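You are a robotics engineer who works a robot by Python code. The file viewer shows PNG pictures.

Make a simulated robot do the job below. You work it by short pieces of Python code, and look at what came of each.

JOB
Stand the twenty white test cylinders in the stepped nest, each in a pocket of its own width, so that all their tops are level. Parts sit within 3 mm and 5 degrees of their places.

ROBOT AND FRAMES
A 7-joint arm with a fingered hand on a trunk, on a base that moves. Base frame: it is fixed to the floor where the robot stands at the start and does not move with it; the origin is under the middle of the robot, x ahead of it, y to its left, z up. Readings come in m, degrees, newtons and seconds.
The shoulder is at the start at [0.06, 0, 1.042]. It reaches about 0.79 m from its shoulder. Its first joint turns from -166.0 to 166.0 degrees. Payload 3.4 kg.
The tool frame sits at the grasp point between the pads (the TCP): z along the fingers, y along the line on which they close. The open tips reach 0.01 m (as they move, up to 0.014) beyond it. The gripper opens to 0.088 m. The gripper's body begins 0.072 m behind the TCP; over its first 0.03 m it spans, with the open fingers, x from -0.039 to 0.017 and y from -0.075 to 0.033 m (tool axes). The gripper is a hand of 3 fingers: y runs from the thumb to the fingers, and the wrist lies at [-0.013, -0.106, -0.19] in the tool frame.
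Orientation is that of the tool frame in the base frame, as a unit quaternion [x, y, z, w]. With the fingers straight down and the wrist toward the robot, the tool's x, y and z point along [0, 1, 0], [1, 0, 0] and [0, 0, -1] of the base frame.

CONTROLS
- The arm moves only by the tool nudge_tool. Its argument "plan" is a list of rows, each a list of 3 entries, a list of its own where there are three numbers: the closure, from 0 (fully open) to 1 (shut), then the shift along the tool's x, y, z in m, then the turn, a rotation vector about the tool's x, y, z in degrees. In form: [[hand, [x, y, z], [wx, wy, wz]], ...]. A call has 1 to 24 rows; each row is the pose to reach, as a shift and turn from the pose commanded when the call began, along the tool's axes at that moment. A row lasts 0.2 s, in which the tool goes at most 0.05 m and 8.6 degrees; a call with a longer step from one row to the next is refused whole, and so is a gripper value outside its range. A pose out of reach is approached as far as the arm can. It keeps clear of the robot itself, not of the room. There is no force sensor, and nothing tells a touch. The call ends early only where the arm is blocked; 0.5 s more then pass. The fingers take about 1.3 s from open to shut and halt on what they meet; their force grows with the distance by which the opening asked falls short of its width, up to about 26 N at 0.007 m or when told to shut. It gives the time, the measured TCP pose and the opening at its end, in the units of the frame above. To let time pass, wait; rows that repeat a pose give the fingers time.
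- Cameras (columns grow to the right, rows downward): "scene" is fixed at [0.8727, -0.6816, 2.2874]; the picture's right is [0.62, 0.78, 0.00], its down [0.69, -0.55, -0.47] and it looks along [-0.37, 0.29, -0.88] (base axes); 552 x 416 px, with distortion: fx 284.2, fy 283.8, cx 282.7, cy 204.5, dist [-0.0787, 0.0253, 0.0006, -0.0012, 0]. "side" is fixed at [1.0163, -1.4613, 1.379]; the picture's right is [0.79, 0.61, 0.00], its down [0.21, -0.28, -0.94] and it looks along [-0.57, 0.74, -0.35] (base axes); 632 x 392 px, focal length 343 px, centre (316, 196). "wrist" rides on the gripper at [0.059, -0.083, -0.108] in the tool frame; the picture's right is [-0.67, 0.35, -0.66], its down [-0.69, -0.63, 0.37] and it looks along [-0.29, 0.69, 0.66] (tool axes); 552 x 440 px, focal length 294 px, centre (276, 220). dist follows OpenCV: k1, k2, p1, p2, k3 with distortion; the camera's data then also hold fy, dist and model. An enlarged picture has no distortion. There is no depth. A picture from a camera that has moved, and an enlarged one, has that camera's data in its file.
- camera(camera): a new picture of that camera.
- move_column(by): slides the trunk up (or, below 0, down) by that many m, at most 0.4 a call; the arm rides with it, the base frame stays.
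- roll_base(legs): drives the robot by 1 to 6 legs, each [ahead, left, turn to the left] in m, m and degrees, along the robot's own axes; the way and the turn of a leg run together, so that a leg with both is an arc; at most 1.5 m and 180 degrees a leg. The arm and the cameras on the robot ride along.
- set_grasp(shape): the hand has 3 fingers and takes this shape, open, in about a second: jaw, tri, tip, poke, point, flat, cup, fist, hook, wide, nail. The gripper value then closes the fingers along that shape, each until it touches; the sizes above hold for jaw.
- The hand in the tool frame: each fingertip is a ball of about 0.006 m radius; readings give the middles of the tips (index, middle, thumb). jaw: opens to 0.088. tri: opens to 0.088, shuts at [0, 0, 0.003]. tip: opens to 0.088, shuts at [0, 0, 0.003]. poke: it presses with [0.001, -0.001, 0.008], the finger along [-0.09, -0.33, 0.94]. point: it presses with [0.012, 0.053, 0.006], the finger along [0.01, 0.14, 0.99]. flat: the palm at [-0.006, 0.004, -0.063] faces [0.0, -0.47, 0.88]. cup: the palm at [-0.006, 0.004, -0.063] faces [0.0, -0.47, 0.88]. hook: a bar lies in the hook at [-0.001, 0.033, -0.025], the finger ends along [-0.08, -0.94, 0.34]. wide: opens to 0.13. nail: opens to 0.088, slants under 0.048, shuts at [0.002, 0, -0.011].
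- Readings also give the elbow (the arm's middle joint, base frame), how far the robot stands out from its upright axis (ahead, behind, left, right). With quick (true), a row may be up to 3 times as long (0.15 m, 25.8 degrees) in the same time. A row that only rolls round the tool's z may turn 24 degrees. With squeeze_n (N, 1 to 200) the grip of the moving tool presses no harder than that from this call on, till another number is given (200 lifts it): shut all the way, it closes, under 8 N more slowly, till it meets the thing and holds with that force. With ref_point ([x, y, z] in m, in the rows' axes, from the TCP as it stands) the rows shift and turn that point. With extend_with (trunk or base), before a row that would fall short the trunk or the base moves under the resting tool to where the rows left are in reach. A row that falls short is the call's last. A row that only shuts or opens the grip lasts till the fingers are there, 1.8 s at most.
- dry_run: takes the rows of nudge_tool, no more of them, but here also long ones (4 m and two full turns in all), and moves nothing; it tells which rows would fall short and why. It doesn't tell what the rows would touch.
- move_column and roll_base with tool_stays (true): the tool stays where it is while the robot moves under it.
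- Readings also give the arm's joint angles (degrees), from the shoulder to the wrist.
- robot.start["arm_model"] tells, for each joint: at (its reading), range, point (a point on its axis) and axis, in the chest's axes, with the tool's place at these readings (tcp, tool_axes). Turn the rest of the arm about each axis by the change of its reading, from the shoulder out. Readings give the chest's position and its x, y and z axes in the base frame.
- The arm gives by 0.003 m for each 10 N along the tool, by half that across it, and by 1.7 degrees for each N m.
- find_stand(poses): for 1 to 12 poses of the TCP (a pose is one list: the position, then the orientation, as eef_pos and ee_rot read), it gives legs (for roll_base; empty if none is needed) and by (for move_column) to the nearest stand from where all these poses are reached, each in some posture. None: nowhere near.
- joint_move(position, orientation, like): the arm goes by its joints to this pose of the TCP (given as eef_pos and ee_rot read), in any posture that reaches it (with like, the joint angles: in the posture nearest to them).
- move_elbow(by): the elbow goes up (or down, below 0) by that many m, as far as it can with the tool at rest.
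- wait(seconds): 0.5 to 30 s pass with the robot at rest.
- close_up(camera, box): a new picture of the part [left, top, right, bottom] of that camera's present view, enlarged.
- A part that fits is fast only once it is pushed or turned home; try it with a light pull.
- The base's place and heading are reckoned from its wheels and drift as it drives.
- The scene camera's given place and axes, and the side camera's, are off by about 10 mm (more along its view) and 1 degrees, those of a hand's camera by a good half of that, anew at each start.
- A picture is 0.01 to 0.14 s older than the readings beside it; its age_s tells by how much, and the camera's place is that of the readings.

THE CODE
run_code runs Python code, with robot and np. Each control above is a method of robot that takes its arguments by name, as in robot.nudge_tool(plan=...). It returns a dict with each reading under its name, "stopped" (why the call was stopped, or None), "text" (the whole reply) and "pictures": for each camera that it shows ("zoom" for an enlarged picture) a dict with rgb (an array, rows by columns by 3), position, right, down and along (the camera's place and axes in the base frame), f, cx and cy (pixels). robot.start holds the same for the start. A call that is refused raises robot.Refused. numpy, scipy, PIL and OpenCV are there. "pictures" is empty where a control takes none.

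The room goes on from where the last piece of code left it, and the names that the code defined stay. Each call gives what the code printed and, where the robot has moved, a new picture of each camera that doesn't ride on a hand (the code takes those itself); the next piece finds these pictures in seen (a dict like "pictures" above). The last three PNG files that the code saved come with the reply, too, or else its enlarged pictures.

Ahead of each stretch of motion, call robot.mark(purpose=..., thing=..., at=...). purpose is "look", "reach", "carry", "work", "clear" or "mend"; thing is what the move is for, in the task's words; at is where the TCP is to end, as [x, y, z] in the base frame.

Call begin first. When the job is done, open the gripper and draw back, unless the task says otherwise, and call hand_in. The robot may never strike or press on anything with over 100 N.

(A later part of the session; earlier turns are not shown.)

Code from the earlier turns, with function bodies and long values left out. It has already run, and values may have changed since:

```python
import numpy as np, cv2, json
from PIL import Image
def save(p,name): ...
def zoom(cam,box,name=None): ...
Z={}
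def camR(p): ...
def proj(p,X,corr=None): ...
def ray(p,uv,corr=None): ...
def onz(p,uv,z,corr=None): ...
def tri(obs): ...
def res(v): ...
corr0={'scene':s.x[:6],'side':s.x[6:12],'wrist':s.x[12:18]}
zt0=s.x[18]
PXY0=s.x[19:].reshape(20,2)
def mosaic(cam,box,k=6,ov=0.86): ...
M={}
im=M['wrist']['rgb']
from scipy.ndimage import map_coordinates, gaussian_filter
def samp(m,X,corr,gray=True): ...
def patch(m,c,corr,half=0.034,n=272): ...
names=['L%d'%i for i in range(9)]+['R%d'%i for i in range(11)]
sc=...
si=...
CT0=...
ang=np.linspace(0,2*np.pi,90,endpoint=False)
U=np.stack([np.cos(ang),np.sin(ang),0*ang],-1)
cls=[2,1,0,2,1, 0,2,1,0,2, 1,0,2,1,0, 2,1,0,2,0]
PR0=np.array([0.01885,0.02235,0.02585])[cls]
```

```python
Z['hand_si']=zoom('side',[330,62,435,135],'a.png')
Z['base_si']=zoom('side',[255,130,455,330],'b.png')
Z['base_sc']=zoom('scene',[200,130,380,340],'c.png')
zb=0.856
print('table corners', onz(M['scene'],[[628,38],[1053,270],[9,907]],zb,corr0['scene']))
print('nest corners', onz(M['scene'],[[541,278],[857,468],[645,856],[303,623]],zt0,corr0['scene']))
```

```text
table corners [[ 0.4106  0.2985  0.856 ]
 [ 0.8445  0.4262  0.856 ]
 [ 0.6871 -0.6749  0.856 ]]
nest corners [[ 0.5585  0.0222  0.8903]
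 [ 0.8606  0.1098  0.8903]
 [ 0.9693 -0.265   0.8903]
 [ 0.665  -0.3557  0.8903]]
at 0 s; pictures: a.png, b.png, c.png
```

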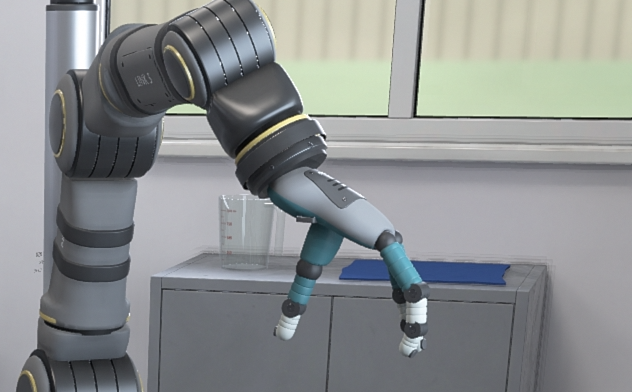

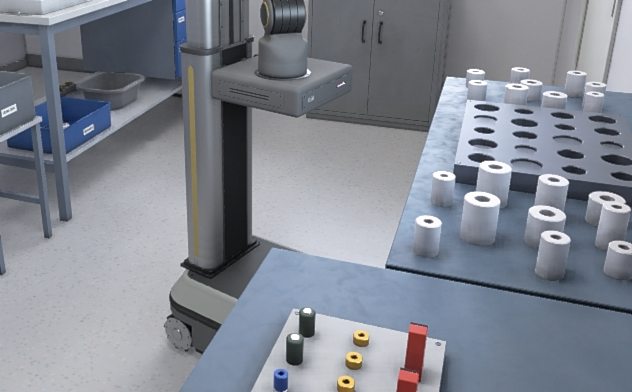

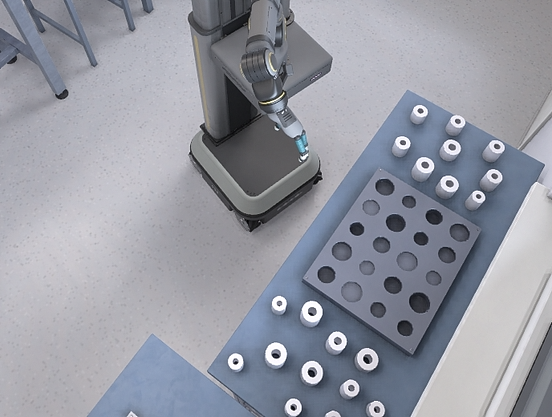

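```python
cs,ci=corr0['scene'],corr0['side']
def T2(a,b): 
    X=tri([(Z['base_sc'],a,cs),(Z['base_si'],b,ci)]); return X,proj(Z['base_sc'],X,cs)-a,proj(Z['base_si'],X,ci)-b
print('table2 corner',T2((153,335),(272,250)))
print('table1 near right',T2((208,371),(386,265)))
print('table1 near left',T2((407,90),(447,77)))
print('shelf front right',T2((290,98),(297,92)))
print('shelf front left',T2((332,59),(352,66)))
for z in (0.05,0.1,0.15): print('base corners',z,onz(Z['base_sc'],[[250,228],[323,178],[187,157]],z,cs))
print('wrist legs'); print(onz(robot.start['pictures']['wrist'],[[183,390],[178,343],[345,400]],0.03,corr0['wrist']))
Z['legs']=zoom('wrist',[150,270,420,440],'a.png')
Z['base_sc2']=zoom('scene',[235,170,327,262],'b.png')
print('sill', onz(M['scene'],[[1028,325],[585,1150]],0.9,cs), tri([(M['scene'],(1028,325),cs),(M['side'],(760,50),ci)]))
```

```text
table2 corner (array([ 0.5333, -0.7332,  0.8499]), array([-0.2926, -0.1599]), array([0.5447, 0.1635]))
table1 near right (array([ 0.6877, -0.6743,  0.8521]), array([-0.2058, -0.15  ]), array([0.4328, 0.1177]))
table1 near left (array([0.4094, 0.2975, 0.854 ]), array([-0.1433, -0.0879]), array([0.1953, 0.0366]))
shelf front right (array([ 0.1651, -0.0163,  0.8374]), array([-9.9025, -4.7605]), array([13.1092,  2.9403]))
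shelf front left (array([0.1824, 0.18  , 0.874 ]), array([-0.5361, -0.3024]), array([0.6937, 0.1732]))
base corners 0.05 [[ 0.2337 -0.1981  0.05  ]
 [ 0.2507  0.2035  0.05  ]
 [-0.2124 -0.2145  0.05  ]]
base corners 0.1 [[ 0.248  -0.2088  0.1   ]
 [ 0.2646  0.1839  0.1   ]
 [-0.1882 -0.2248  0.1   ]]
base corners 0.15 [[ 0.2623 -0.2194  0.15  ]
 [ 0.2785  0.1643  0.15  ]
 [-0.164  -0.2351  0.15  ]]
wrist legs
[[ 0.5978 -0.7247  0.03  ]
 [ 0.7237 -0.603   0.03  ]
 [ 1.0072 -1.6516  0.03  ]]
sill [[ 0.8664  0.3299  0.9   ]
 [ 1.082  -0.4462  0.9   ]] [0.8653 0.2848 0.9622]
at 0 s; pictures: a.png, b.png
```

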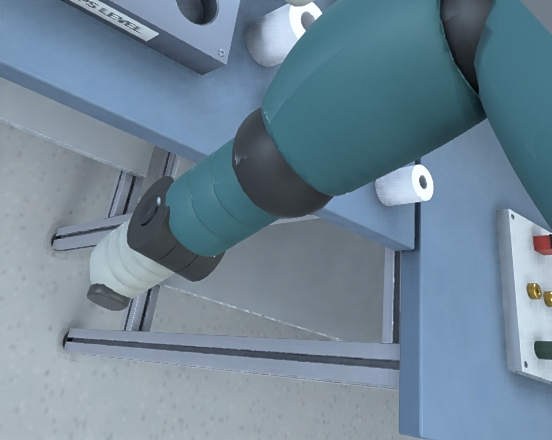

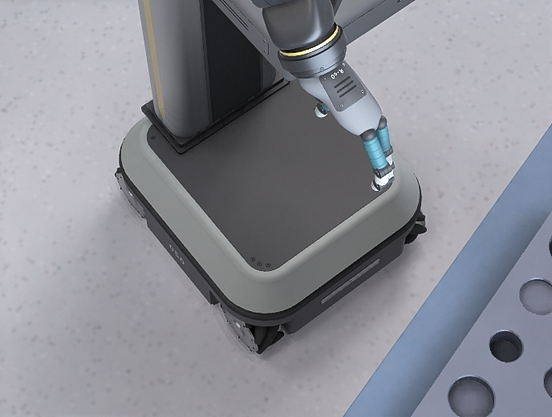

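```python
lib=r'''
import numpy as np, cv2
from scipy.ndimage import map_coordinates, gaussian_filter, gaussian_filter1d
from scipy.optimize import least_squares
from scipy.spatial.transform import Rotation as Rot
EZ=np.array([0,0,1.])
def circ(c,r,a):
    return np.asarray(c)+np.stack([r*np.cos(a),r*np.sin(a),0*a],-1)
def pj(cam,X):
    q=(np.asarray(X)-cam['C'])@cam['R'].T
    return np.stack([cam['cx']+cam['f']*q[...,0]/q[...,2], cam['cy']+cam['f']*q[...,1]/q[...,2]],-1)
def occluded(C,X,cyls,skip=-1,mar=0.0015):
    # cyls: rows x,y,z0,z1,r ; True where the segment X->C passes one
    X=np.atleast_2d(X); d=C-X; o=np.zeros(len(X),bool)
    for k,(x,y,z0,z1,r) in enumerate(cyls):
        if k==skip: continue
        t0=np.clip((z0-mar-X[:,2])/d[:,2],0,1); t1=np.clip((z1+mar-X[:,2])/d[:,2],0,1)
        e=np.array([x,y])-X[:,:2]; t=np.clip((e*d[:,:2]).sum(1)/(d[:,:2]**2).sum(1),t0,t1)
        o|=(np.linalg.norm(e-t[:,None]*d[:,:2],axis=1)<r+mar)&(t1>t0)
    return o
def find_edges(g,uv,nrm,pol,w,minc):
    s=np.arange(-w-2,w+2.01,0.25)
    P=uv[:,None,:]+s[None,:,None]*nrm[:,None,:]-0.5
    tg=np.stack([-nrm[:,1],nrm[:,0]],-1)
    v=0
    for o in (-1.,0.,1.):
        Q=P+o*tg[:,None,:]; v=v+map_coordinates(g,[Q[...,1],Q[...,0]],order=1,mode='constant',cval=np.nan)/3
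    ok=np.isfinite(v).all(1); v=np.nan_to_num(v)
    d=gaussian_filter1d(v,2.5,axis=1,order=1)*4
    d=np.where(pol[:,None]==0,np.abs(d),d*pol[:,None])
    dd=d[:,8:-8]; j=dd.argmax(1); ok&=(j>0)&(j<dd.shape[1]-1); j=j+8; i=np.arange(len(j))
    a,b,c=d[i,j-1],d[i,j],d[i,j+1]; off=np.clip(0.5*(a-c)/np.minimum(a-2*b+c,-1e-9),-1,1)
    ok&=b>minc
    return uv+(s[j]+0.25*off)[:,None]*nrm, ok, b
def normals(cam,c,r,a):
    uv=pj(cam,circ(c,r,a)); t=pj(cam,circ(c,r,a+1e-3))-uv; t/=np.linalg.norm(t,axis=1,keepdims=True)
    n=np.stack([t[:,1],-t[:,0]],-1); o=pj(cam,circ(c,r+1e-4,a))-uv
    return uv,n*np.sign((n*o).sum(1))[:,None]
'''
open('lib.py','w').write(lib); exec(lib)
def mkcam(m,corr):
    return dict(C=np.array(m['position'],float)+corr[:3],R=camR(m)@Rot.from_rotvec(corr[3:6]).as_matrix().T,f=m['f'],cx=m['cx'],cy=m['cy'])
# close views of cylinders to see their edge shape
im=M['wrist']['rgb']; Image.fromarray(im[:420,:520].astype(np.uint8)).resize((1040,840),Image.LANCZOS).save('a.png')
im=M['side']['rgb']; Image.fromarray(im[420:720,180:560].astype(np.uint8)).resize((1140,900),Image.LANCZOS).save('b.png')
im=M['scene']['rgb']; Image.fromarray(im[660:980,170:560].astype(np.uint8)).resize((1170,960),Image.LANCZOS).save('c.png')
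print(onz(M['scene'],[[1028,325],[585,1150]],0.962,cs)@np.array([[np.cos(.28),-np.sin(.28),0],[np.sin(.28),np.cos(.28),0],[0,0,1]]))
```

```text
[[ 0.9119  0.0345  0.962 ]
 [ 0.9049 -0.7351  0.962 ]]
at 0 s; pictures: a.png, b.png, c.png
```

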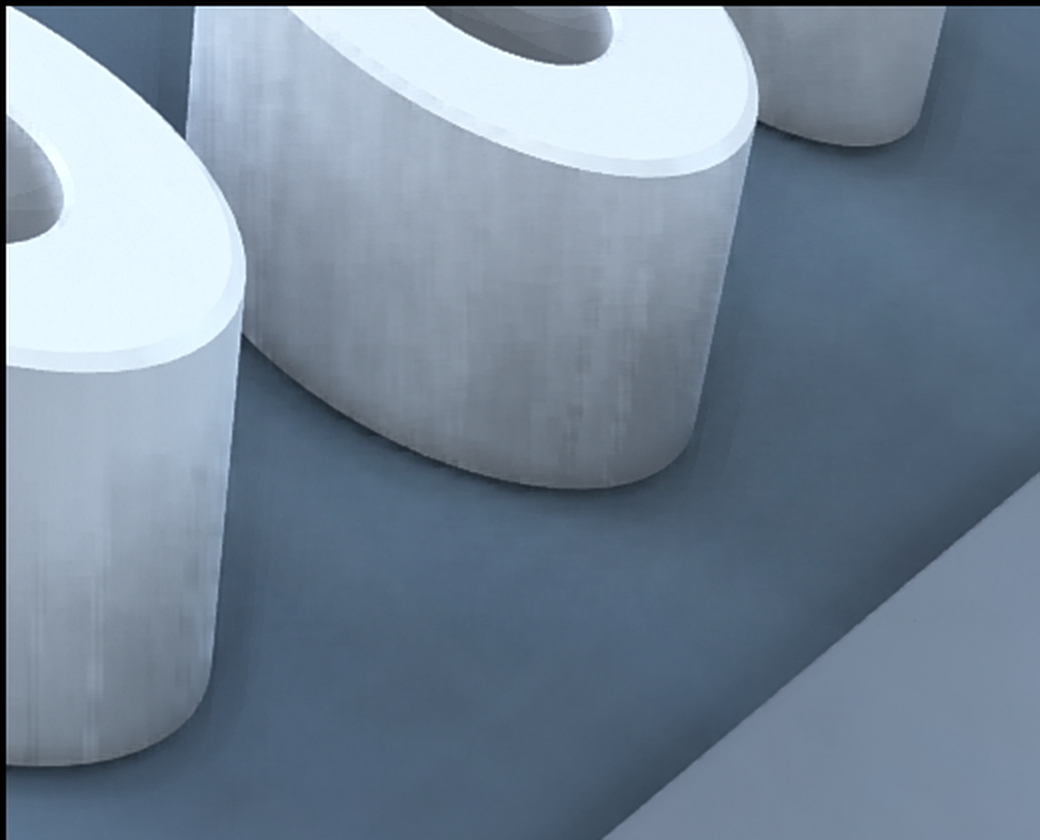

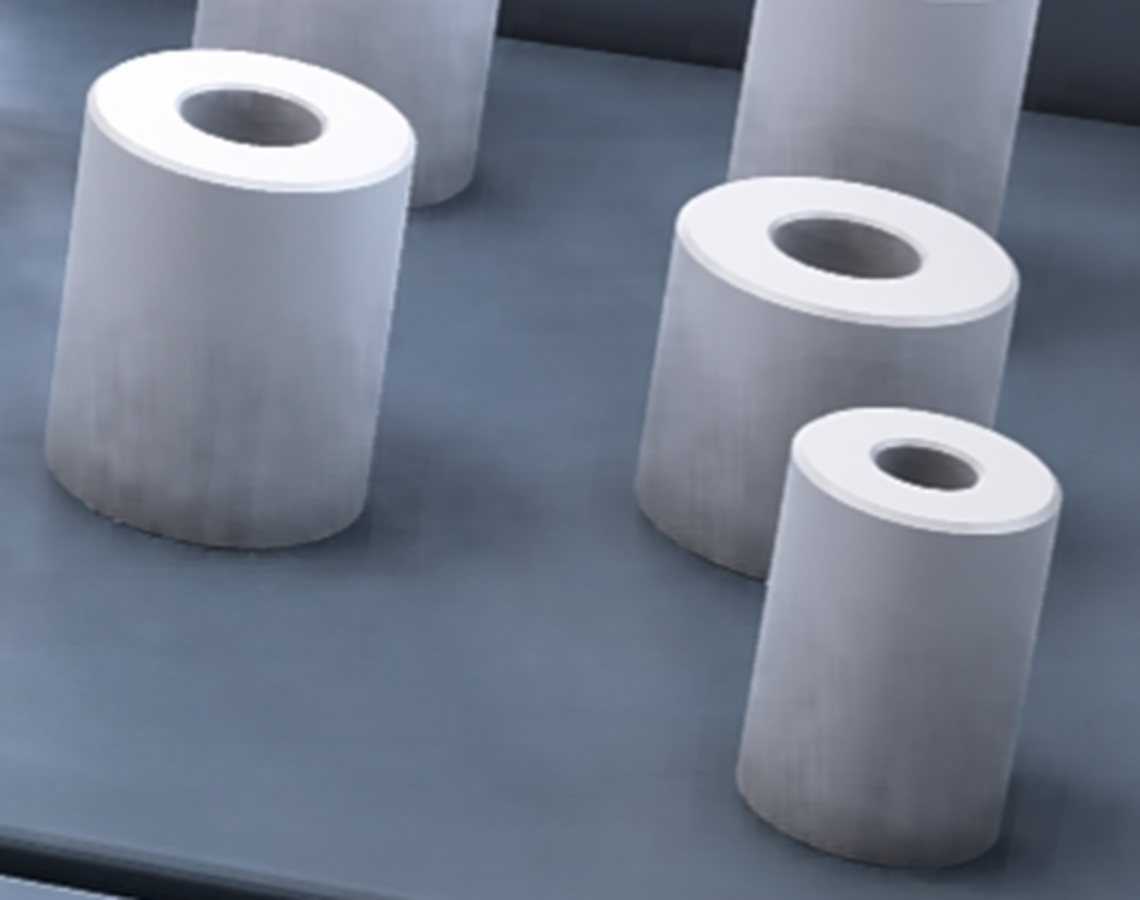

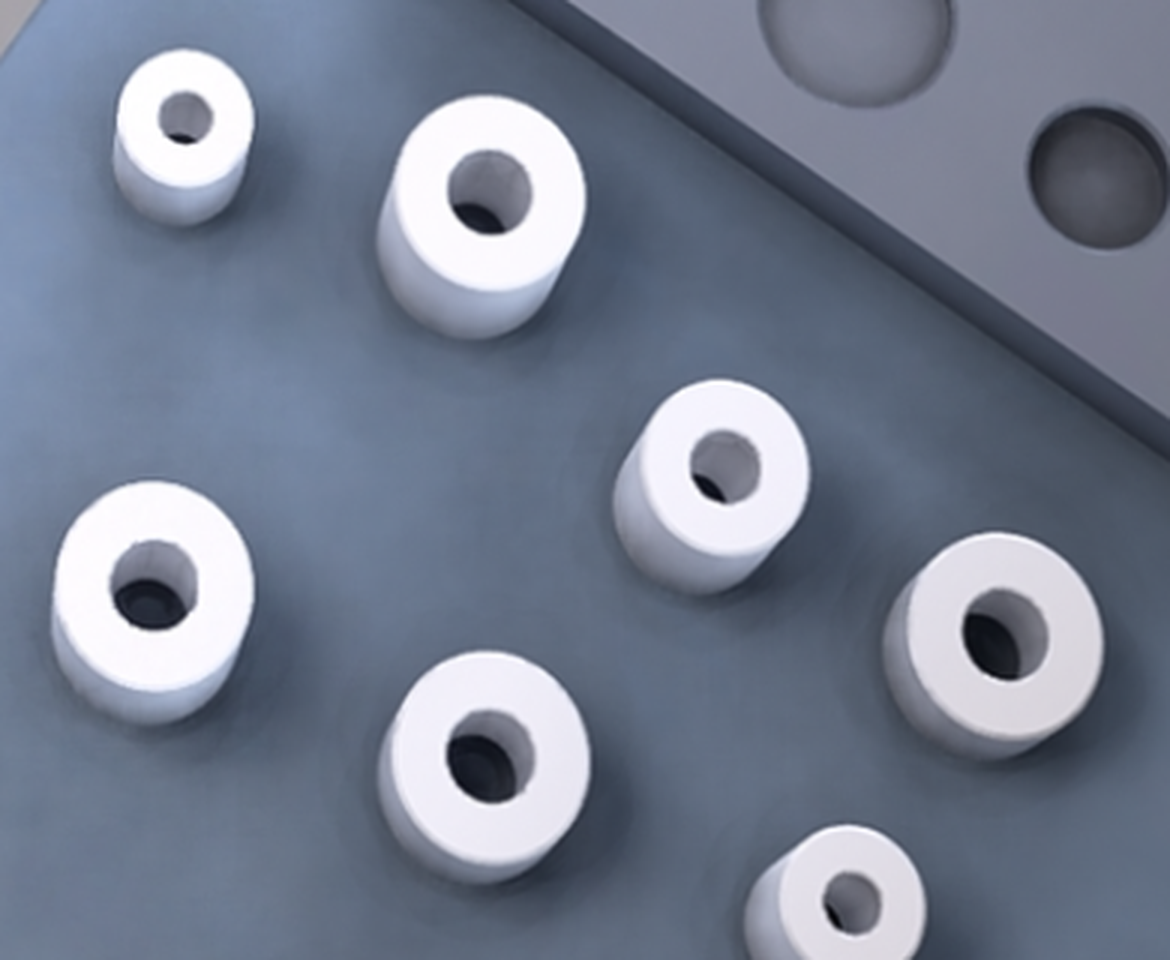

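```python
lib2=r'''
PCLS=np.array([2,1,0,2,1, 0,2,1,0,2, 1,0,2,1,0, 2,1,0,2,0])
PLEV=np.array([2,0,3,1,2, 1,3,1,0,0, 3,2,0,2,1, 1,1,0,3,2])
CCLS=np.array([1,1,1,1,2,2,2,1,0, 0,2,1,2,2,0,2,0,0,0,0])
CLEV=np.array([0,1,2,1,0,2,1,2,2, 1,3,3,0,3,1,1,3,0,2,0])
def pockets(S):
    x,y,t,pu,pv=S['nest']; i=np.arange(20)//5-1.5; j=2-np.arange(20)%5
    return np.c_[x+i*pu*np.cos(t)-j*pv*np.sin(t), y+i*pu*np.sin(t)+j*pv*np.cos(t)]
def geom(S,typ,obj,a,fr):
    # 0 pocket inner,1 pocket outer,2 floor,3 cyl edge low,4 cyl edge top,5 bore inner,6 bore outer,7 side,8 bottom
    P=pockets(S); isP=typ<3
    xy=np.where(isP[:,None],P[obj],S['cxy'].reshape(20,2)[obj])
    zt=S['zt'][0]; ch=S['ch'][0]; cc=S['cc'][0]; cb=S['cb'][0]
    pr=S['pr'][PCLS[obj]]; R=S['R'][CCLS[obj]]; rb=S['rb'][CCLS[obj]]; top=S['ctop'][obj]; z0=top-S['H'][CLEV[obj]]
    r=np.choose(typ,[pr,pr+ch,pr,R,R-cc,rb,rb+cb,R,R])
    z=np.choose(typ,[zt-ch+0*a,zt+0*a,zt-S['pd'][PLEV[obj]],top-cc,top,top-cb,top,top+(z0-top)*fr,z0+cc])
    return np.c_[xy[:,0]+r*np.cos(a),xy[:,1]+r*np.sin(a),z]
def cylrows(S):
    return np.c_[S['cxy'].reshape(20,2),S['ctop']-S['H'][CLEV],S['ctop'],S['R'][CCLS]]
def features(S,cam,pk=range(20),cy=range(20),n=48,floor=True,occ=None):
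    C=cam['C']; out=[]; a=np.linspace(0,2*np.pi,n,endpoint=False); P=pockets(S); zt=S['zt'][0]; ch=S['ch'][0]
    rows=cylrows(S); orows=rows.copy()
    if occ is not None:
        for k in range(20):
            if k not in occ: orows[k,:2]=99
    def add(typ,o,a,fr,pol,skip=-1,keep=None):
        typ=np.broadcast_to(typ,a.shape).astype(int); ob=np.full(len(a),o); fr=np.broadcast_to(fr,a.shape).astype(float)
        X=geom(S,typ,ob,a,fr); ok=~occluded(C,X,orows,skip)&((X-C)@cam['R'][2]>0.03)
        if keep is not None: ok&=keep
        if skip>=0:   # hidden by the nest
            x,y,t,pu,pv=S['nest']; tt=(zt+0.001-X[:,2])/(C[2]-X[:,2]); Y=X+np.clip(tt,0,1)[:,None]*(C-X)
            u=(Y[:,0]-x)*np.cos(t)+(Y[:,1]-y)*np.sin(t); v=-(Y[:,0]-x)*np.sin(t)+(Y[:,1]-y)*np.cos(t)
            ok&=~((tt>0)&(abs(u)<0.162)&(abs(v)<0.2))
        uv=pj(cam,X); side=typ==7
        X2=np.where(side[:,None],X+[0,0,1e-4],geom(S,typ,ob,a+1e-3,fr)); t=pj(cam,X2)-uv; t/=np.linalg.norm(t,axis=1,keepdims=True)
        nr=np.c_[t[:,1],-t[:,0]]; o2=pj(cam,X+1e-4*np.c_[np.cos(a),np.sin(a),0*a])-uv; nr*=np.sign((nr*o2).sum(1))[:,None]
        out.append(np.c_[typ,ob,a,fr,np.full(len(a),pol),uv,nr][ok])
    def rad_at(X,z,c):
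        Y=X+((z-X[:,2])/(C[2]-X[:,2]))[:,None]*(C-X); return np.linalg.norm(Y[:,:2]-c,axis=1)
    for o in pk:
        r=S['pr'][PCLS[o]]; X=circ(np.r_[P[o],zt-ch],r,a)
        add(np.where(rad_at(X,zt,P[o])<r+ch,0,1),o,a,0,1)
        if floor:
            X=circ(np.r_[P[o],zt-S['pd'][PLEV[o]]],r,a); add(2,o,a,0,-1,keep=rad_at(X,zt-ch,P[o])<r-0.002)
    for o in cy:
        x,y,z0,z1,R=rows[o]; c=np.array([x,y]); X=circ([x,y,z1],R,a); d=C-X
        rad=d[:,0]*np.cos(a)+d[:,1]*np.sin(a)
        add(np.where(rad+d[:,2]>0,3,4),o,a,0,-1,o,keep=abs(rad)>0.15*np.linalg.norm(d[:,:2],axis=1))
        rb=S['rb'][CCLS[o]]; X=circ([x,y,z1-S['cb'][0]],rb,a[::2])
        add(np.where(rad_at(X,z1,c)<rb+S['cb'][0],5,6),o,a[::2],0,1,o)
        e=C[:2]-c; D=np.linalg.norm(e)
        if D>R*1.5:
            a0=np.arctan2(e[1],e[0]); da=np.arccos(R/D); fr=np.linspace(.12,.85,7)
            for s in (-1,1): add(7,o,np.full(7,a0+s*da),fr,0,o)
            add(8,o,a0+np.linspace(-.8,.8,12)*da,0,0,o)
    return np.vstack(out)
def gray(m):
    if 'g2' not in m:
        g=np.asarray(m['rgb'],np.float32).mean(2).copy(); g[g<1.0]=np.nan
        if m.get('mask') is not None: g[m['mask']]=np.nan
        m['g2']=g
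    return m['g2']
def measure(S,m,cam,w,minc=2.0,**kw):
    F=features(S,cam,**kw); uv,ok,b=find_edges(gray(m),F[:,5:7],F[:,7:9],F[:,4],w,minc)
    F=F[ok]; return dict(typ=F[:,0].astype(int),obj=F[:,1].astype(int),a=F[:,2],fr=F[:,3],uv=uv[ok],n=F[:,7:9],b=b[ok])
def eres(S,cam,E):
    return ((pj(cam,geom(S,E['typ'],E['obj'],E['a'],E['fr']))-E['uv'])*E['n']).sum(1)
def draw(S,m,cam,E,name,sc=1.0,crop=None):
    im=np.clip(np.asarray(m['rgb']),0,255).astype(np.uint8); im=cv2.resize(im,None,fx=sc,fy=sc,interpolation=cv2.INTER_CUBIC)
    r=eres(S,cam,E); uv=pj(cam,geom(S,E['typ'],E['obj'],E['a'],E['fr']))
    for p,e in zip(uv,r): cv2.circle(im,(int(p[0]*sc),int(p[1]*sc)),1,(0,255,0) if abs(e)<1 else (255,0,0),-1)
    if crop: im=im[crop[1]:crop[3],crop[0]:crop[2]]
    from PIL import Image; Image.fromarray(im).save(name)
'''
open('lib2.py','w').write(lib2); exec(lib2)
S=dict(nest=np.r_[PXY0.mean(0),np.radians(16.1),0.076,0.076],zt=np.array([zt0]),ch=np.array([.0015]),cc=np.array([.0012]),cb=np.array([.0007]),
 pr=np.array([0.01885,0.02235,0.02585]),R=np.array([.0178,.0213,.0248]),rb=np.array([.0068,.0082,.0096]),pd=np.array([.0045,.0125,.0205,.0285]),
 H=np.array([.040,.048,.056,.064]),cxy=CT0[:,:2].ravel().copy(),ctop=CT0[:,2].copy())
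corr={k:v.copy() for k,v in corr0.items()}
free=['nest','zt','ch','cc','pr','R','rb','pd','H','cxy','ctop']
cams=['scene','side','wrist']; sig=np.array([[.008]*3+[.012]*3,[.008]*3+[.012]*3,[.004]*3+[.007]*3])
def pack(S,free): return np.concatenate([S[k] for k in free])
def unpack(S,free,v):
    S=dict(S); i=0
    for k in free: S[k]=v[i:i+len(S[k])].copy(); i+=len(S[k])
    return S
for w in (4,3,2,2):
    Es=[measure(S,M[c],mkcam(M[c],corr[c]),w*(1.5 if c=='wrist' else 1)) for c in cams]
    def f(v):
        S2=unpack(S,free,v[18:]); c=v[:18].reshape(3,6)
        r=[eres(S2,mkcam(M[k],c[j]),Es[j])/0.5 for j,k in enumerate(cams)]
        r=[np.sign(x)*np.sqrt(np.log1p(x*x))*0.5 for x in r]
        z0=S2['ctop']-S2['H'][CLEV]
        return np.concatenate(r+[(c/sig).ravel(),(z0-z0.mean())/0.0001])
    s=least_squares(f,np.r_[np.concatenate([corr[c] for c in cams]),pack(S,free)],x_scale=1e-3,max_nfev=25)
    S=unpack(S,free,s.x[18:]); corr={c:s.x[6*j:6*j+6] for j,c in enumerate(cams)}
    print(w,[ (len(E['a']),round(float(np.median(abs(eres(S,mkcam(M[c],corr[c]),E)))),2)) for c,E in zip(cams,Es)])
for k in free[:-2]: print(k,S[k]*1000)
print(np.c_[S['cxy'].reshape(20,2),S['ctop'],S['ctop']-S['H'][CLEV]]); print(corr)
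draw(S,M['scene'],mkcam(M['scene'],corr['scene']),Es[0],'a.png'); draw(S,M['side'],mkcam(M['side'],corr['side']),Es[1],'b.png')
```

```text
4 [(3014, 0.13), (2715, 0.16), (1473, 0.16)]
3 [(3007, 0.12), (2634, 0.16), (1589, 0.13)]
2 [(3000, 0.12), (2624, 0.14), (1564, 0.12)]
2 [(2999, 0.12), (2628, 0.15), (1566, 0.12)]
nest [ 758.6818 -123.9957  279.7798   75.9791   75.9621]
zt [892.4657]
ch [1.9685]
cc [1.1814]
pr [18.913  22.4074 25.9088]
R [18.0412 21.4781 24.9941]
rb [ 6.8964  8.9347 10.9186]
pd [ 6.1345 14.1361 22.1039 30.0772]
H [41.9249 49.8946 57.8747 65.8736]
[[ 0.4964  0.2469  0.8982  0.8563]
 [ 0.5916  0.3018  0.9062  0.8563]
 [ 0.7193  0.3206  0.9141  0.8563]
 [ 0.5423  0.1231  0.9062  0.8563]
 [ 0.6384  0.2288  0.8982  0.8562]
 [ 0.6335  0.116   0.9141  0.8562]
 [ 0.7138  0.1313  0.9061  0.8562]
 [ 0.7766  0.2423  0.9141  0.8562]
 [ 0.7898  0.1598  0.9141  0.8562]
 [ 0.6754 -0.4444  0.9062  0.8563]
 [ 0.742  -0.3969  0.9221  0.8562]
 [ 0.8312 -0.3947  0.9221  0.8562]
 [ 0.9051 -0.3611  0.8982  0.8563]
 [ 0.7631 -0.527   0.9221  0.8562]
 [ 0.7158 -0.6105  0.9061  0.8562]
 [ 0.8456 -0.4845  0.9062  0.8563]
 [ 0.9268 -0.4392  0.9222  0.8563]
 [ 0.9967 -0.4199  0.8982  0.8563]
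 [ 0.8754 -0.567   0.9141  0.8563]
 [ 0.9509 -0.5108  0.8982  0.8562]]
{'scene': array([ 0.0161, -0.003 , -0.0025,  0.0148,  0.007 ,  0.0049]), 'side': array([-0.0029,  0.0049, -0.0126, -0.0036,  0.004 , -0.0114]), 'wrist': array([-0.0032, -0.0007,  0.0039, -0.0026,  0.0135, -0.0029])}
at 0 s; pictures: a.png, b.png
```

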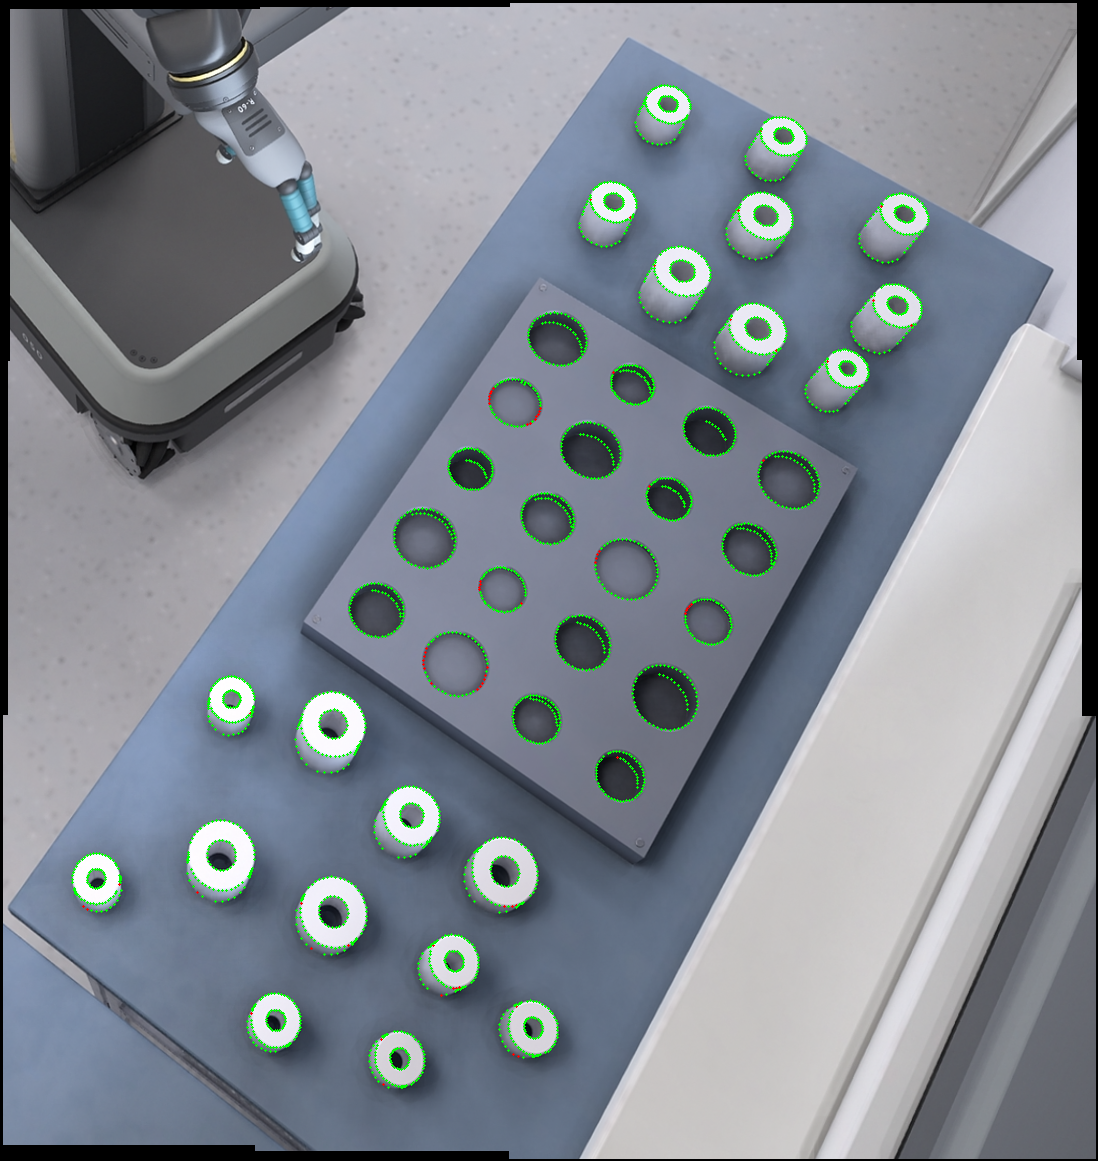

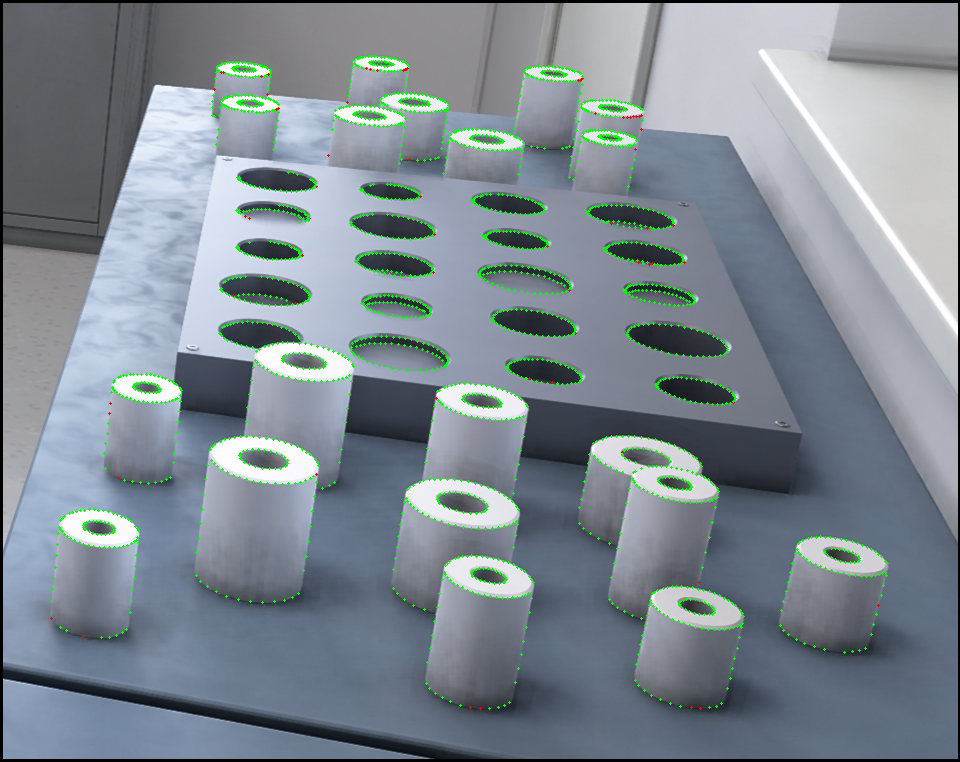

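```python
import itertools, pickle
S.update(ch=np.array([.002]),cc=np.array([.0012]),pr=np.array([.019,.0225,.026]),R=np.array([.018,.0215,.025]),rb=np.array([.0069,.0089,.0109]),pd=np.array([.006,.014,.022,.030]),H=np.array([.042,.050,.058,.066]))
S['nest'][3:]=0.076; ZT=S['zt'][0]; ZB=ZT-0.036; S['ctop']=ZB+S['H'][CLEV]
S0={k:v.copy() for k,v in S.items()}
TH=S['nest'][2]; eu=np.array([np.cos(TH),np.sin(TH)]); ev=np.array([-np.sin(TH),np.cos(TH)])
PXY=pockets(S); CXY=S['cxy'].reshape(20,2).copy()
am=robot.start['arm_model']; AQ=np.radians(am['at']); APT=np.array(am['point']); AAX=np.array(am['axis']); ARG=np.array(am['range'])
def fk(q):
    R=np.eye(3); t=np.zeros(3); pts=[]
    for i in range(7):
        pts.append(R@APT[i]+t)
        Ri=Rot.from_rotvec(AAX[i]/np.linalg.norm(AAX[i])*(q[i]-AQ[i])).as_matrix()
        t=t+R@(APT[i]-Ri@APT[i]); R=R@Ri
    return R@np.array(am['tcp'])+t, R@np.array(am['tool_axes']).T, np.array(pts)
def Ryaw(psi): return np.array([[-np.sin(psi),np.cos(psi),0],[np.cos(psi),np.sin(psi),0],[0,0,-1.]]).T
def ik(p,R,q0):
    def f(q):
        a,b,_=fk(q); return np.r_[(a-p)*100,Rot.from_matrix(b@R.T).as_rotvec()*20,(q-q0)*0.02]
    s=least_squares(f,q0,bounds=np.radians(ARG).T); return s.x,np.linalg.norm(s.fun[:3])/100
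def rectd(p,x0,x1,y0,y1):
    return np.hypot(np.maximum(np.maximum(x0-p[:,0],p[:,0]-x1),0),np.maximum(np.maximum(y0-p[:,1],p[:,1]-y1),0))
def clear(xy,psi,g,obs):
    if len(obs)==0: return 0.1
    obs=np.array(obs); p=(obs[:,:2]-xy)@Ryaw(psi)[:2,:2]
    d=np.minimum(rectd(p,-.004,.004,-g/2-.011,-g/2-.007)-.007,rectd(p,-.017,.013,g/2+.007,g/2+.015)-.007)-obs[:,2]
    return d.min()
stand={'A':0.19*eu-0.15*ev,'B':0.19*eu-0.50*ev}; print(stand)
RC=S['R'][CCLS]
for k in range(20):
    sh=stand['A' if k<9 else 'B']+0.06*eu; d=CXY[k]-sh; rad=np.arctan2(d[1],d[0])
    obs=[np.r_[CXY[j],RC[j]] for j in range(20) if j!=k]
    print(names[k],'uv',np.round([CXY[k]@eu,CXY[k]@ev],3),'dist %.3f rad %.0f'%(np.linalg.norm(d),np.degrees(rad)),[int(1000*clear(CXY[k],rad+np.radians(a),2*RC[k]+.016,obs)) for a in range(-45,46,15)])
for i in range(20):
    obs=[np.r_[PXY[j],S['R'][PCLS[j]]] for j in range(20) if j!=i]
    print(i,np.round([PXY[i]@eu,PXY[i]@ev],3),[int(1000*clear(PXY[i],TH+np.radians(a),2*S['R'][PCLS[i]]+.012,obs)) for a in range(-45,46,15)])
for u,v,yaw in ((.584,-.177,0),(.784,.11,26),(.549,.1,40),(.736,-.405,-28),(.812,-.253,-10)):
    p=np.array([u-0.19,v+0.15,0.89-1.042]); q,e=ik(p,Ryaw(np.radians(yaw)),AQ.copy()); print(u,v,np.degrees(q).round(),e,fk(q)[2][3])
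```

```text
{'A': array([ 0.224 , -0.0917]), 'B': array([ 0.3207, -0.4281])}
L0 uv [0.545 0.1  ] dist 0.387 rad 56 [35, 36, 34, 34, 38, 47, 58]
L1 uv [0.652 0.127] dist 0.488 rad 51 [28, 38, 40, 42, 37, 27, 19]
L2 uv [0.78  0.109] dist 0.590 rad 42 [32, 43, 51, 49, 49, 47, 38]
L3 uv [ 0.555 -0.031] dist 0.327 rad 37 [14, 13, 12, 17, 27, 38, 48]
L4 uv [0.677 0.044] dist 0.469 rad 40 [37, 48, 44, 44, 38, 27, 16]
L5 uv [ 0.641 -0.063] dist 0.400 rad 29 [2, 0, 1, -1, 2, 12, 23]
L6 uv [ 0.722 -0.071] dist 0.479 rad 26 [13, 7, 5, 6, 5, 9, 20]
L7 uv [0.813 0.018] dist 0.588 rad 33 [36, 46, 56, 47, 37, 27, 20]
L8 uv [ 0.803 -0.064] dist 0.560 rad 25 [22, 15, 12, 11, 13, 19, 13]
R0 uv [ 0.526 -0.614] dist 0.299 rad -6 [42, 33, 23, 14, 7, 7, 8]
R1 uv [ 0.604 -0.586] dist 0.364 rad 2 [23, 14, 10, 12, 10, 12, 13]
R2 uv [ 0.69  -0.609] dist 0.453 rad 2 [15, 19, 9, 3, 4, 3, 1]
R3 uv [ 0.77  -0.597] dist 0.529 rad 5 [9, 20, 19, 11, 8, 9, 14]
R4 uv [ 0.588 -0.717] dist 0.402 rad -17 [39, 45, 34, 22, 14, 11, 12]
R5 uv [ 0.519 -0.784] dist 0.392 rad -31 [38, 47, 56, 57, 48, 39, 29]
R6 uv [ 0.679 -0.699] dist 0.473 rad -9 [11, 14, 23, 25, 19, 16, 16]
R7 uv [ 0.769 -0.678] dist 0.549 rad -3 [6, 10, 8, 4, 6, 5, 3]
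R8 uv [ 0.842 -0.679] dist 0.618 rad -1 [34, 25, 16, 11, 10, 11, 15]
R9 uv [ 0.685 -0.787] dist 0.521 rad -17 [18, 21, 27, 35, 31, 26, 26]
R10 uv [ 0.773 -0.754] dist 0.581 rad -10 [14, 19, 27, 37, 37, 32, 32]
0 [ 0.581 -0.177] [9, 6, 3, 4, 2, 3, 12]
1 [ 0.581 -0.253] [10, 2, 0, 1, 0, 0, 6]
2 [ 0.581 -0.329] [7, 8, 6, 8, 6, 5, 11]
3 [ 0.581 -0.405] [9, 6, 3, 4, 2, 3, 12]
4 [ 0.581 -0.481] [10, 2, 0, 1, 0, 0, 6]
5 [ 0.657 -0.177] [7, 8, 6, 8, 6, 5, 11]
6 [ 0.657 -0.253] [9, 6, 3, 5, 2, 3, 12]
7 [ 0.657 -0.329] [10, 2, 0, 1, 0, 0, 6]
8 [ 0.657 -0.405] [7, 8, 6, 8, 6, 5, 11]
9 [ 0.657 -0.481] [16, 6, 3, 5, 2, 3, 12]
10 [ 0.733 -0.177] [10, 2, 0, 1, 0, 0, 6]
11 [ 0.733 -0.253] [7, 8, 6, 8, 6, 5, 11]
12 [ 0.733 -0.329] [9, 6, 3, 4, 2, 3, 12]
13 [ 0.733 -0.405] [10, 2, 0, 1, 0, 0, 6]
14 [ 0.733 -0.481] [18, 11, 9, 9, 9, 9, 14]
15 [ 0.809 -0.177] [9, 13, 6, 5, 6, 13, 22]
16 [ 0.809 -0.253] [13, 18, 13, 12, 13, 18, 10]
17 [ 0.809 -0.329] [7, 13, 9, 8, 9, 13, 14]
18 [ 0.809 -0.405] [12, 13, 6, 5, 6, 13, 16]
19 [ 0.809 -0.481] [21, 20, 16, 15, 16, 20, 11]
0.584 -0.177 [ 17.  -5.   7. 147.  80.   6. -88.] 2.530517122395475e-06 [ 0.0745 -0.      0.2625]
0.784 0.11 [-31.  44.  -9.  77.  17.  23. -13.] 2.4446313640773456e-07 [0.2383 0.0997 0.1658]
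0.549 0.1 [-30.   6.   7. 135.  21.   3. -23.] 1.1529320200222472e-06 [0.1101 0.0338 0.256 ]
0.736 -0.405 [ 17.  35. -16.  93.  29.  18. -24.] 1.5490092352417708e-07 [ 0.2265 -0.0596  0.1949]
0.812 -0.253 [  2.  39. -14.  86.  25.  20. -21.] 1.7416629485475742e-07 [ 0.2502 -0.015   0.1813]
at 0 s; pictures: none, as the robot has not moved
```

```python
def swd(e):
    q=AQ.copy(); q[3]=np.radians(e); P=fk(q)[2]; return np.linalg.norm(P[5]-P[1])
print([(e,round(swd(e),3)) for e in (2,20,30,40,50,60,90,120,130,135,140,147)])
P_=fk(AQ); print('wrist in tool',(P_[2][5]-P_[0])@P_[1])
# sill from two views
cS=mkcam(M['scene'],corr['scene']); cI=mkcam(M['side'],corr['side']); cW=mkcam(M['wrist'],corr['wrist'])
def over(m,cam,lines,name,sc=1):
    im=np.clip(np.asarray(m['rgb']),0,255).astype(np.uint8).copy()
    for L,col in lines:
        uv=pj(cam,L)
        for p in uv: cv2.circle(im,(int(p[0]),int(p[1])),1 if sc==1 else 2,col,-1)
    Image.fromarray(cv2.resize(im,None,fx=sc,fy=sc,interpolation=cv2.INTER_AREA)).save(name)
def uline(u,z): 
    v=np.linspace(-0.85,0.03,90); return np.c_[u*eu[None]+v[:,None]*ev[None],np.full(90,z)]
L=[(uline(0.905,0.962),(255,0,0)),(uline(0.905,0.935),(0,160,0)),(uline(0.925,ZB),(0,0,255))]
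over(M['scene'],cS,L,'a.png'); over(M['side'],cI,L,'b.png'); over(M['wrist'],cW,L,'c.png',0.5)
```

```text
[(2, np.float64(0.572)), (20, np.float64(0.574)), (30, np.float64(0.569)), (40, np.float64(0.56)), (50, np.float64(0.547)), (60, np.float64(0.529)), (90, np.float64(0.454)), (120, np.float64(0.348)), (130, np.float64(0.307)), (135, np.float64(0.286)), (140, np.float64(0.264)), (147, np.float64(0.233))]
wrist in tool [-0.0127 -0.1059 -0.1899]
at 0 s; pictures: a.png, b.png, c.png
```

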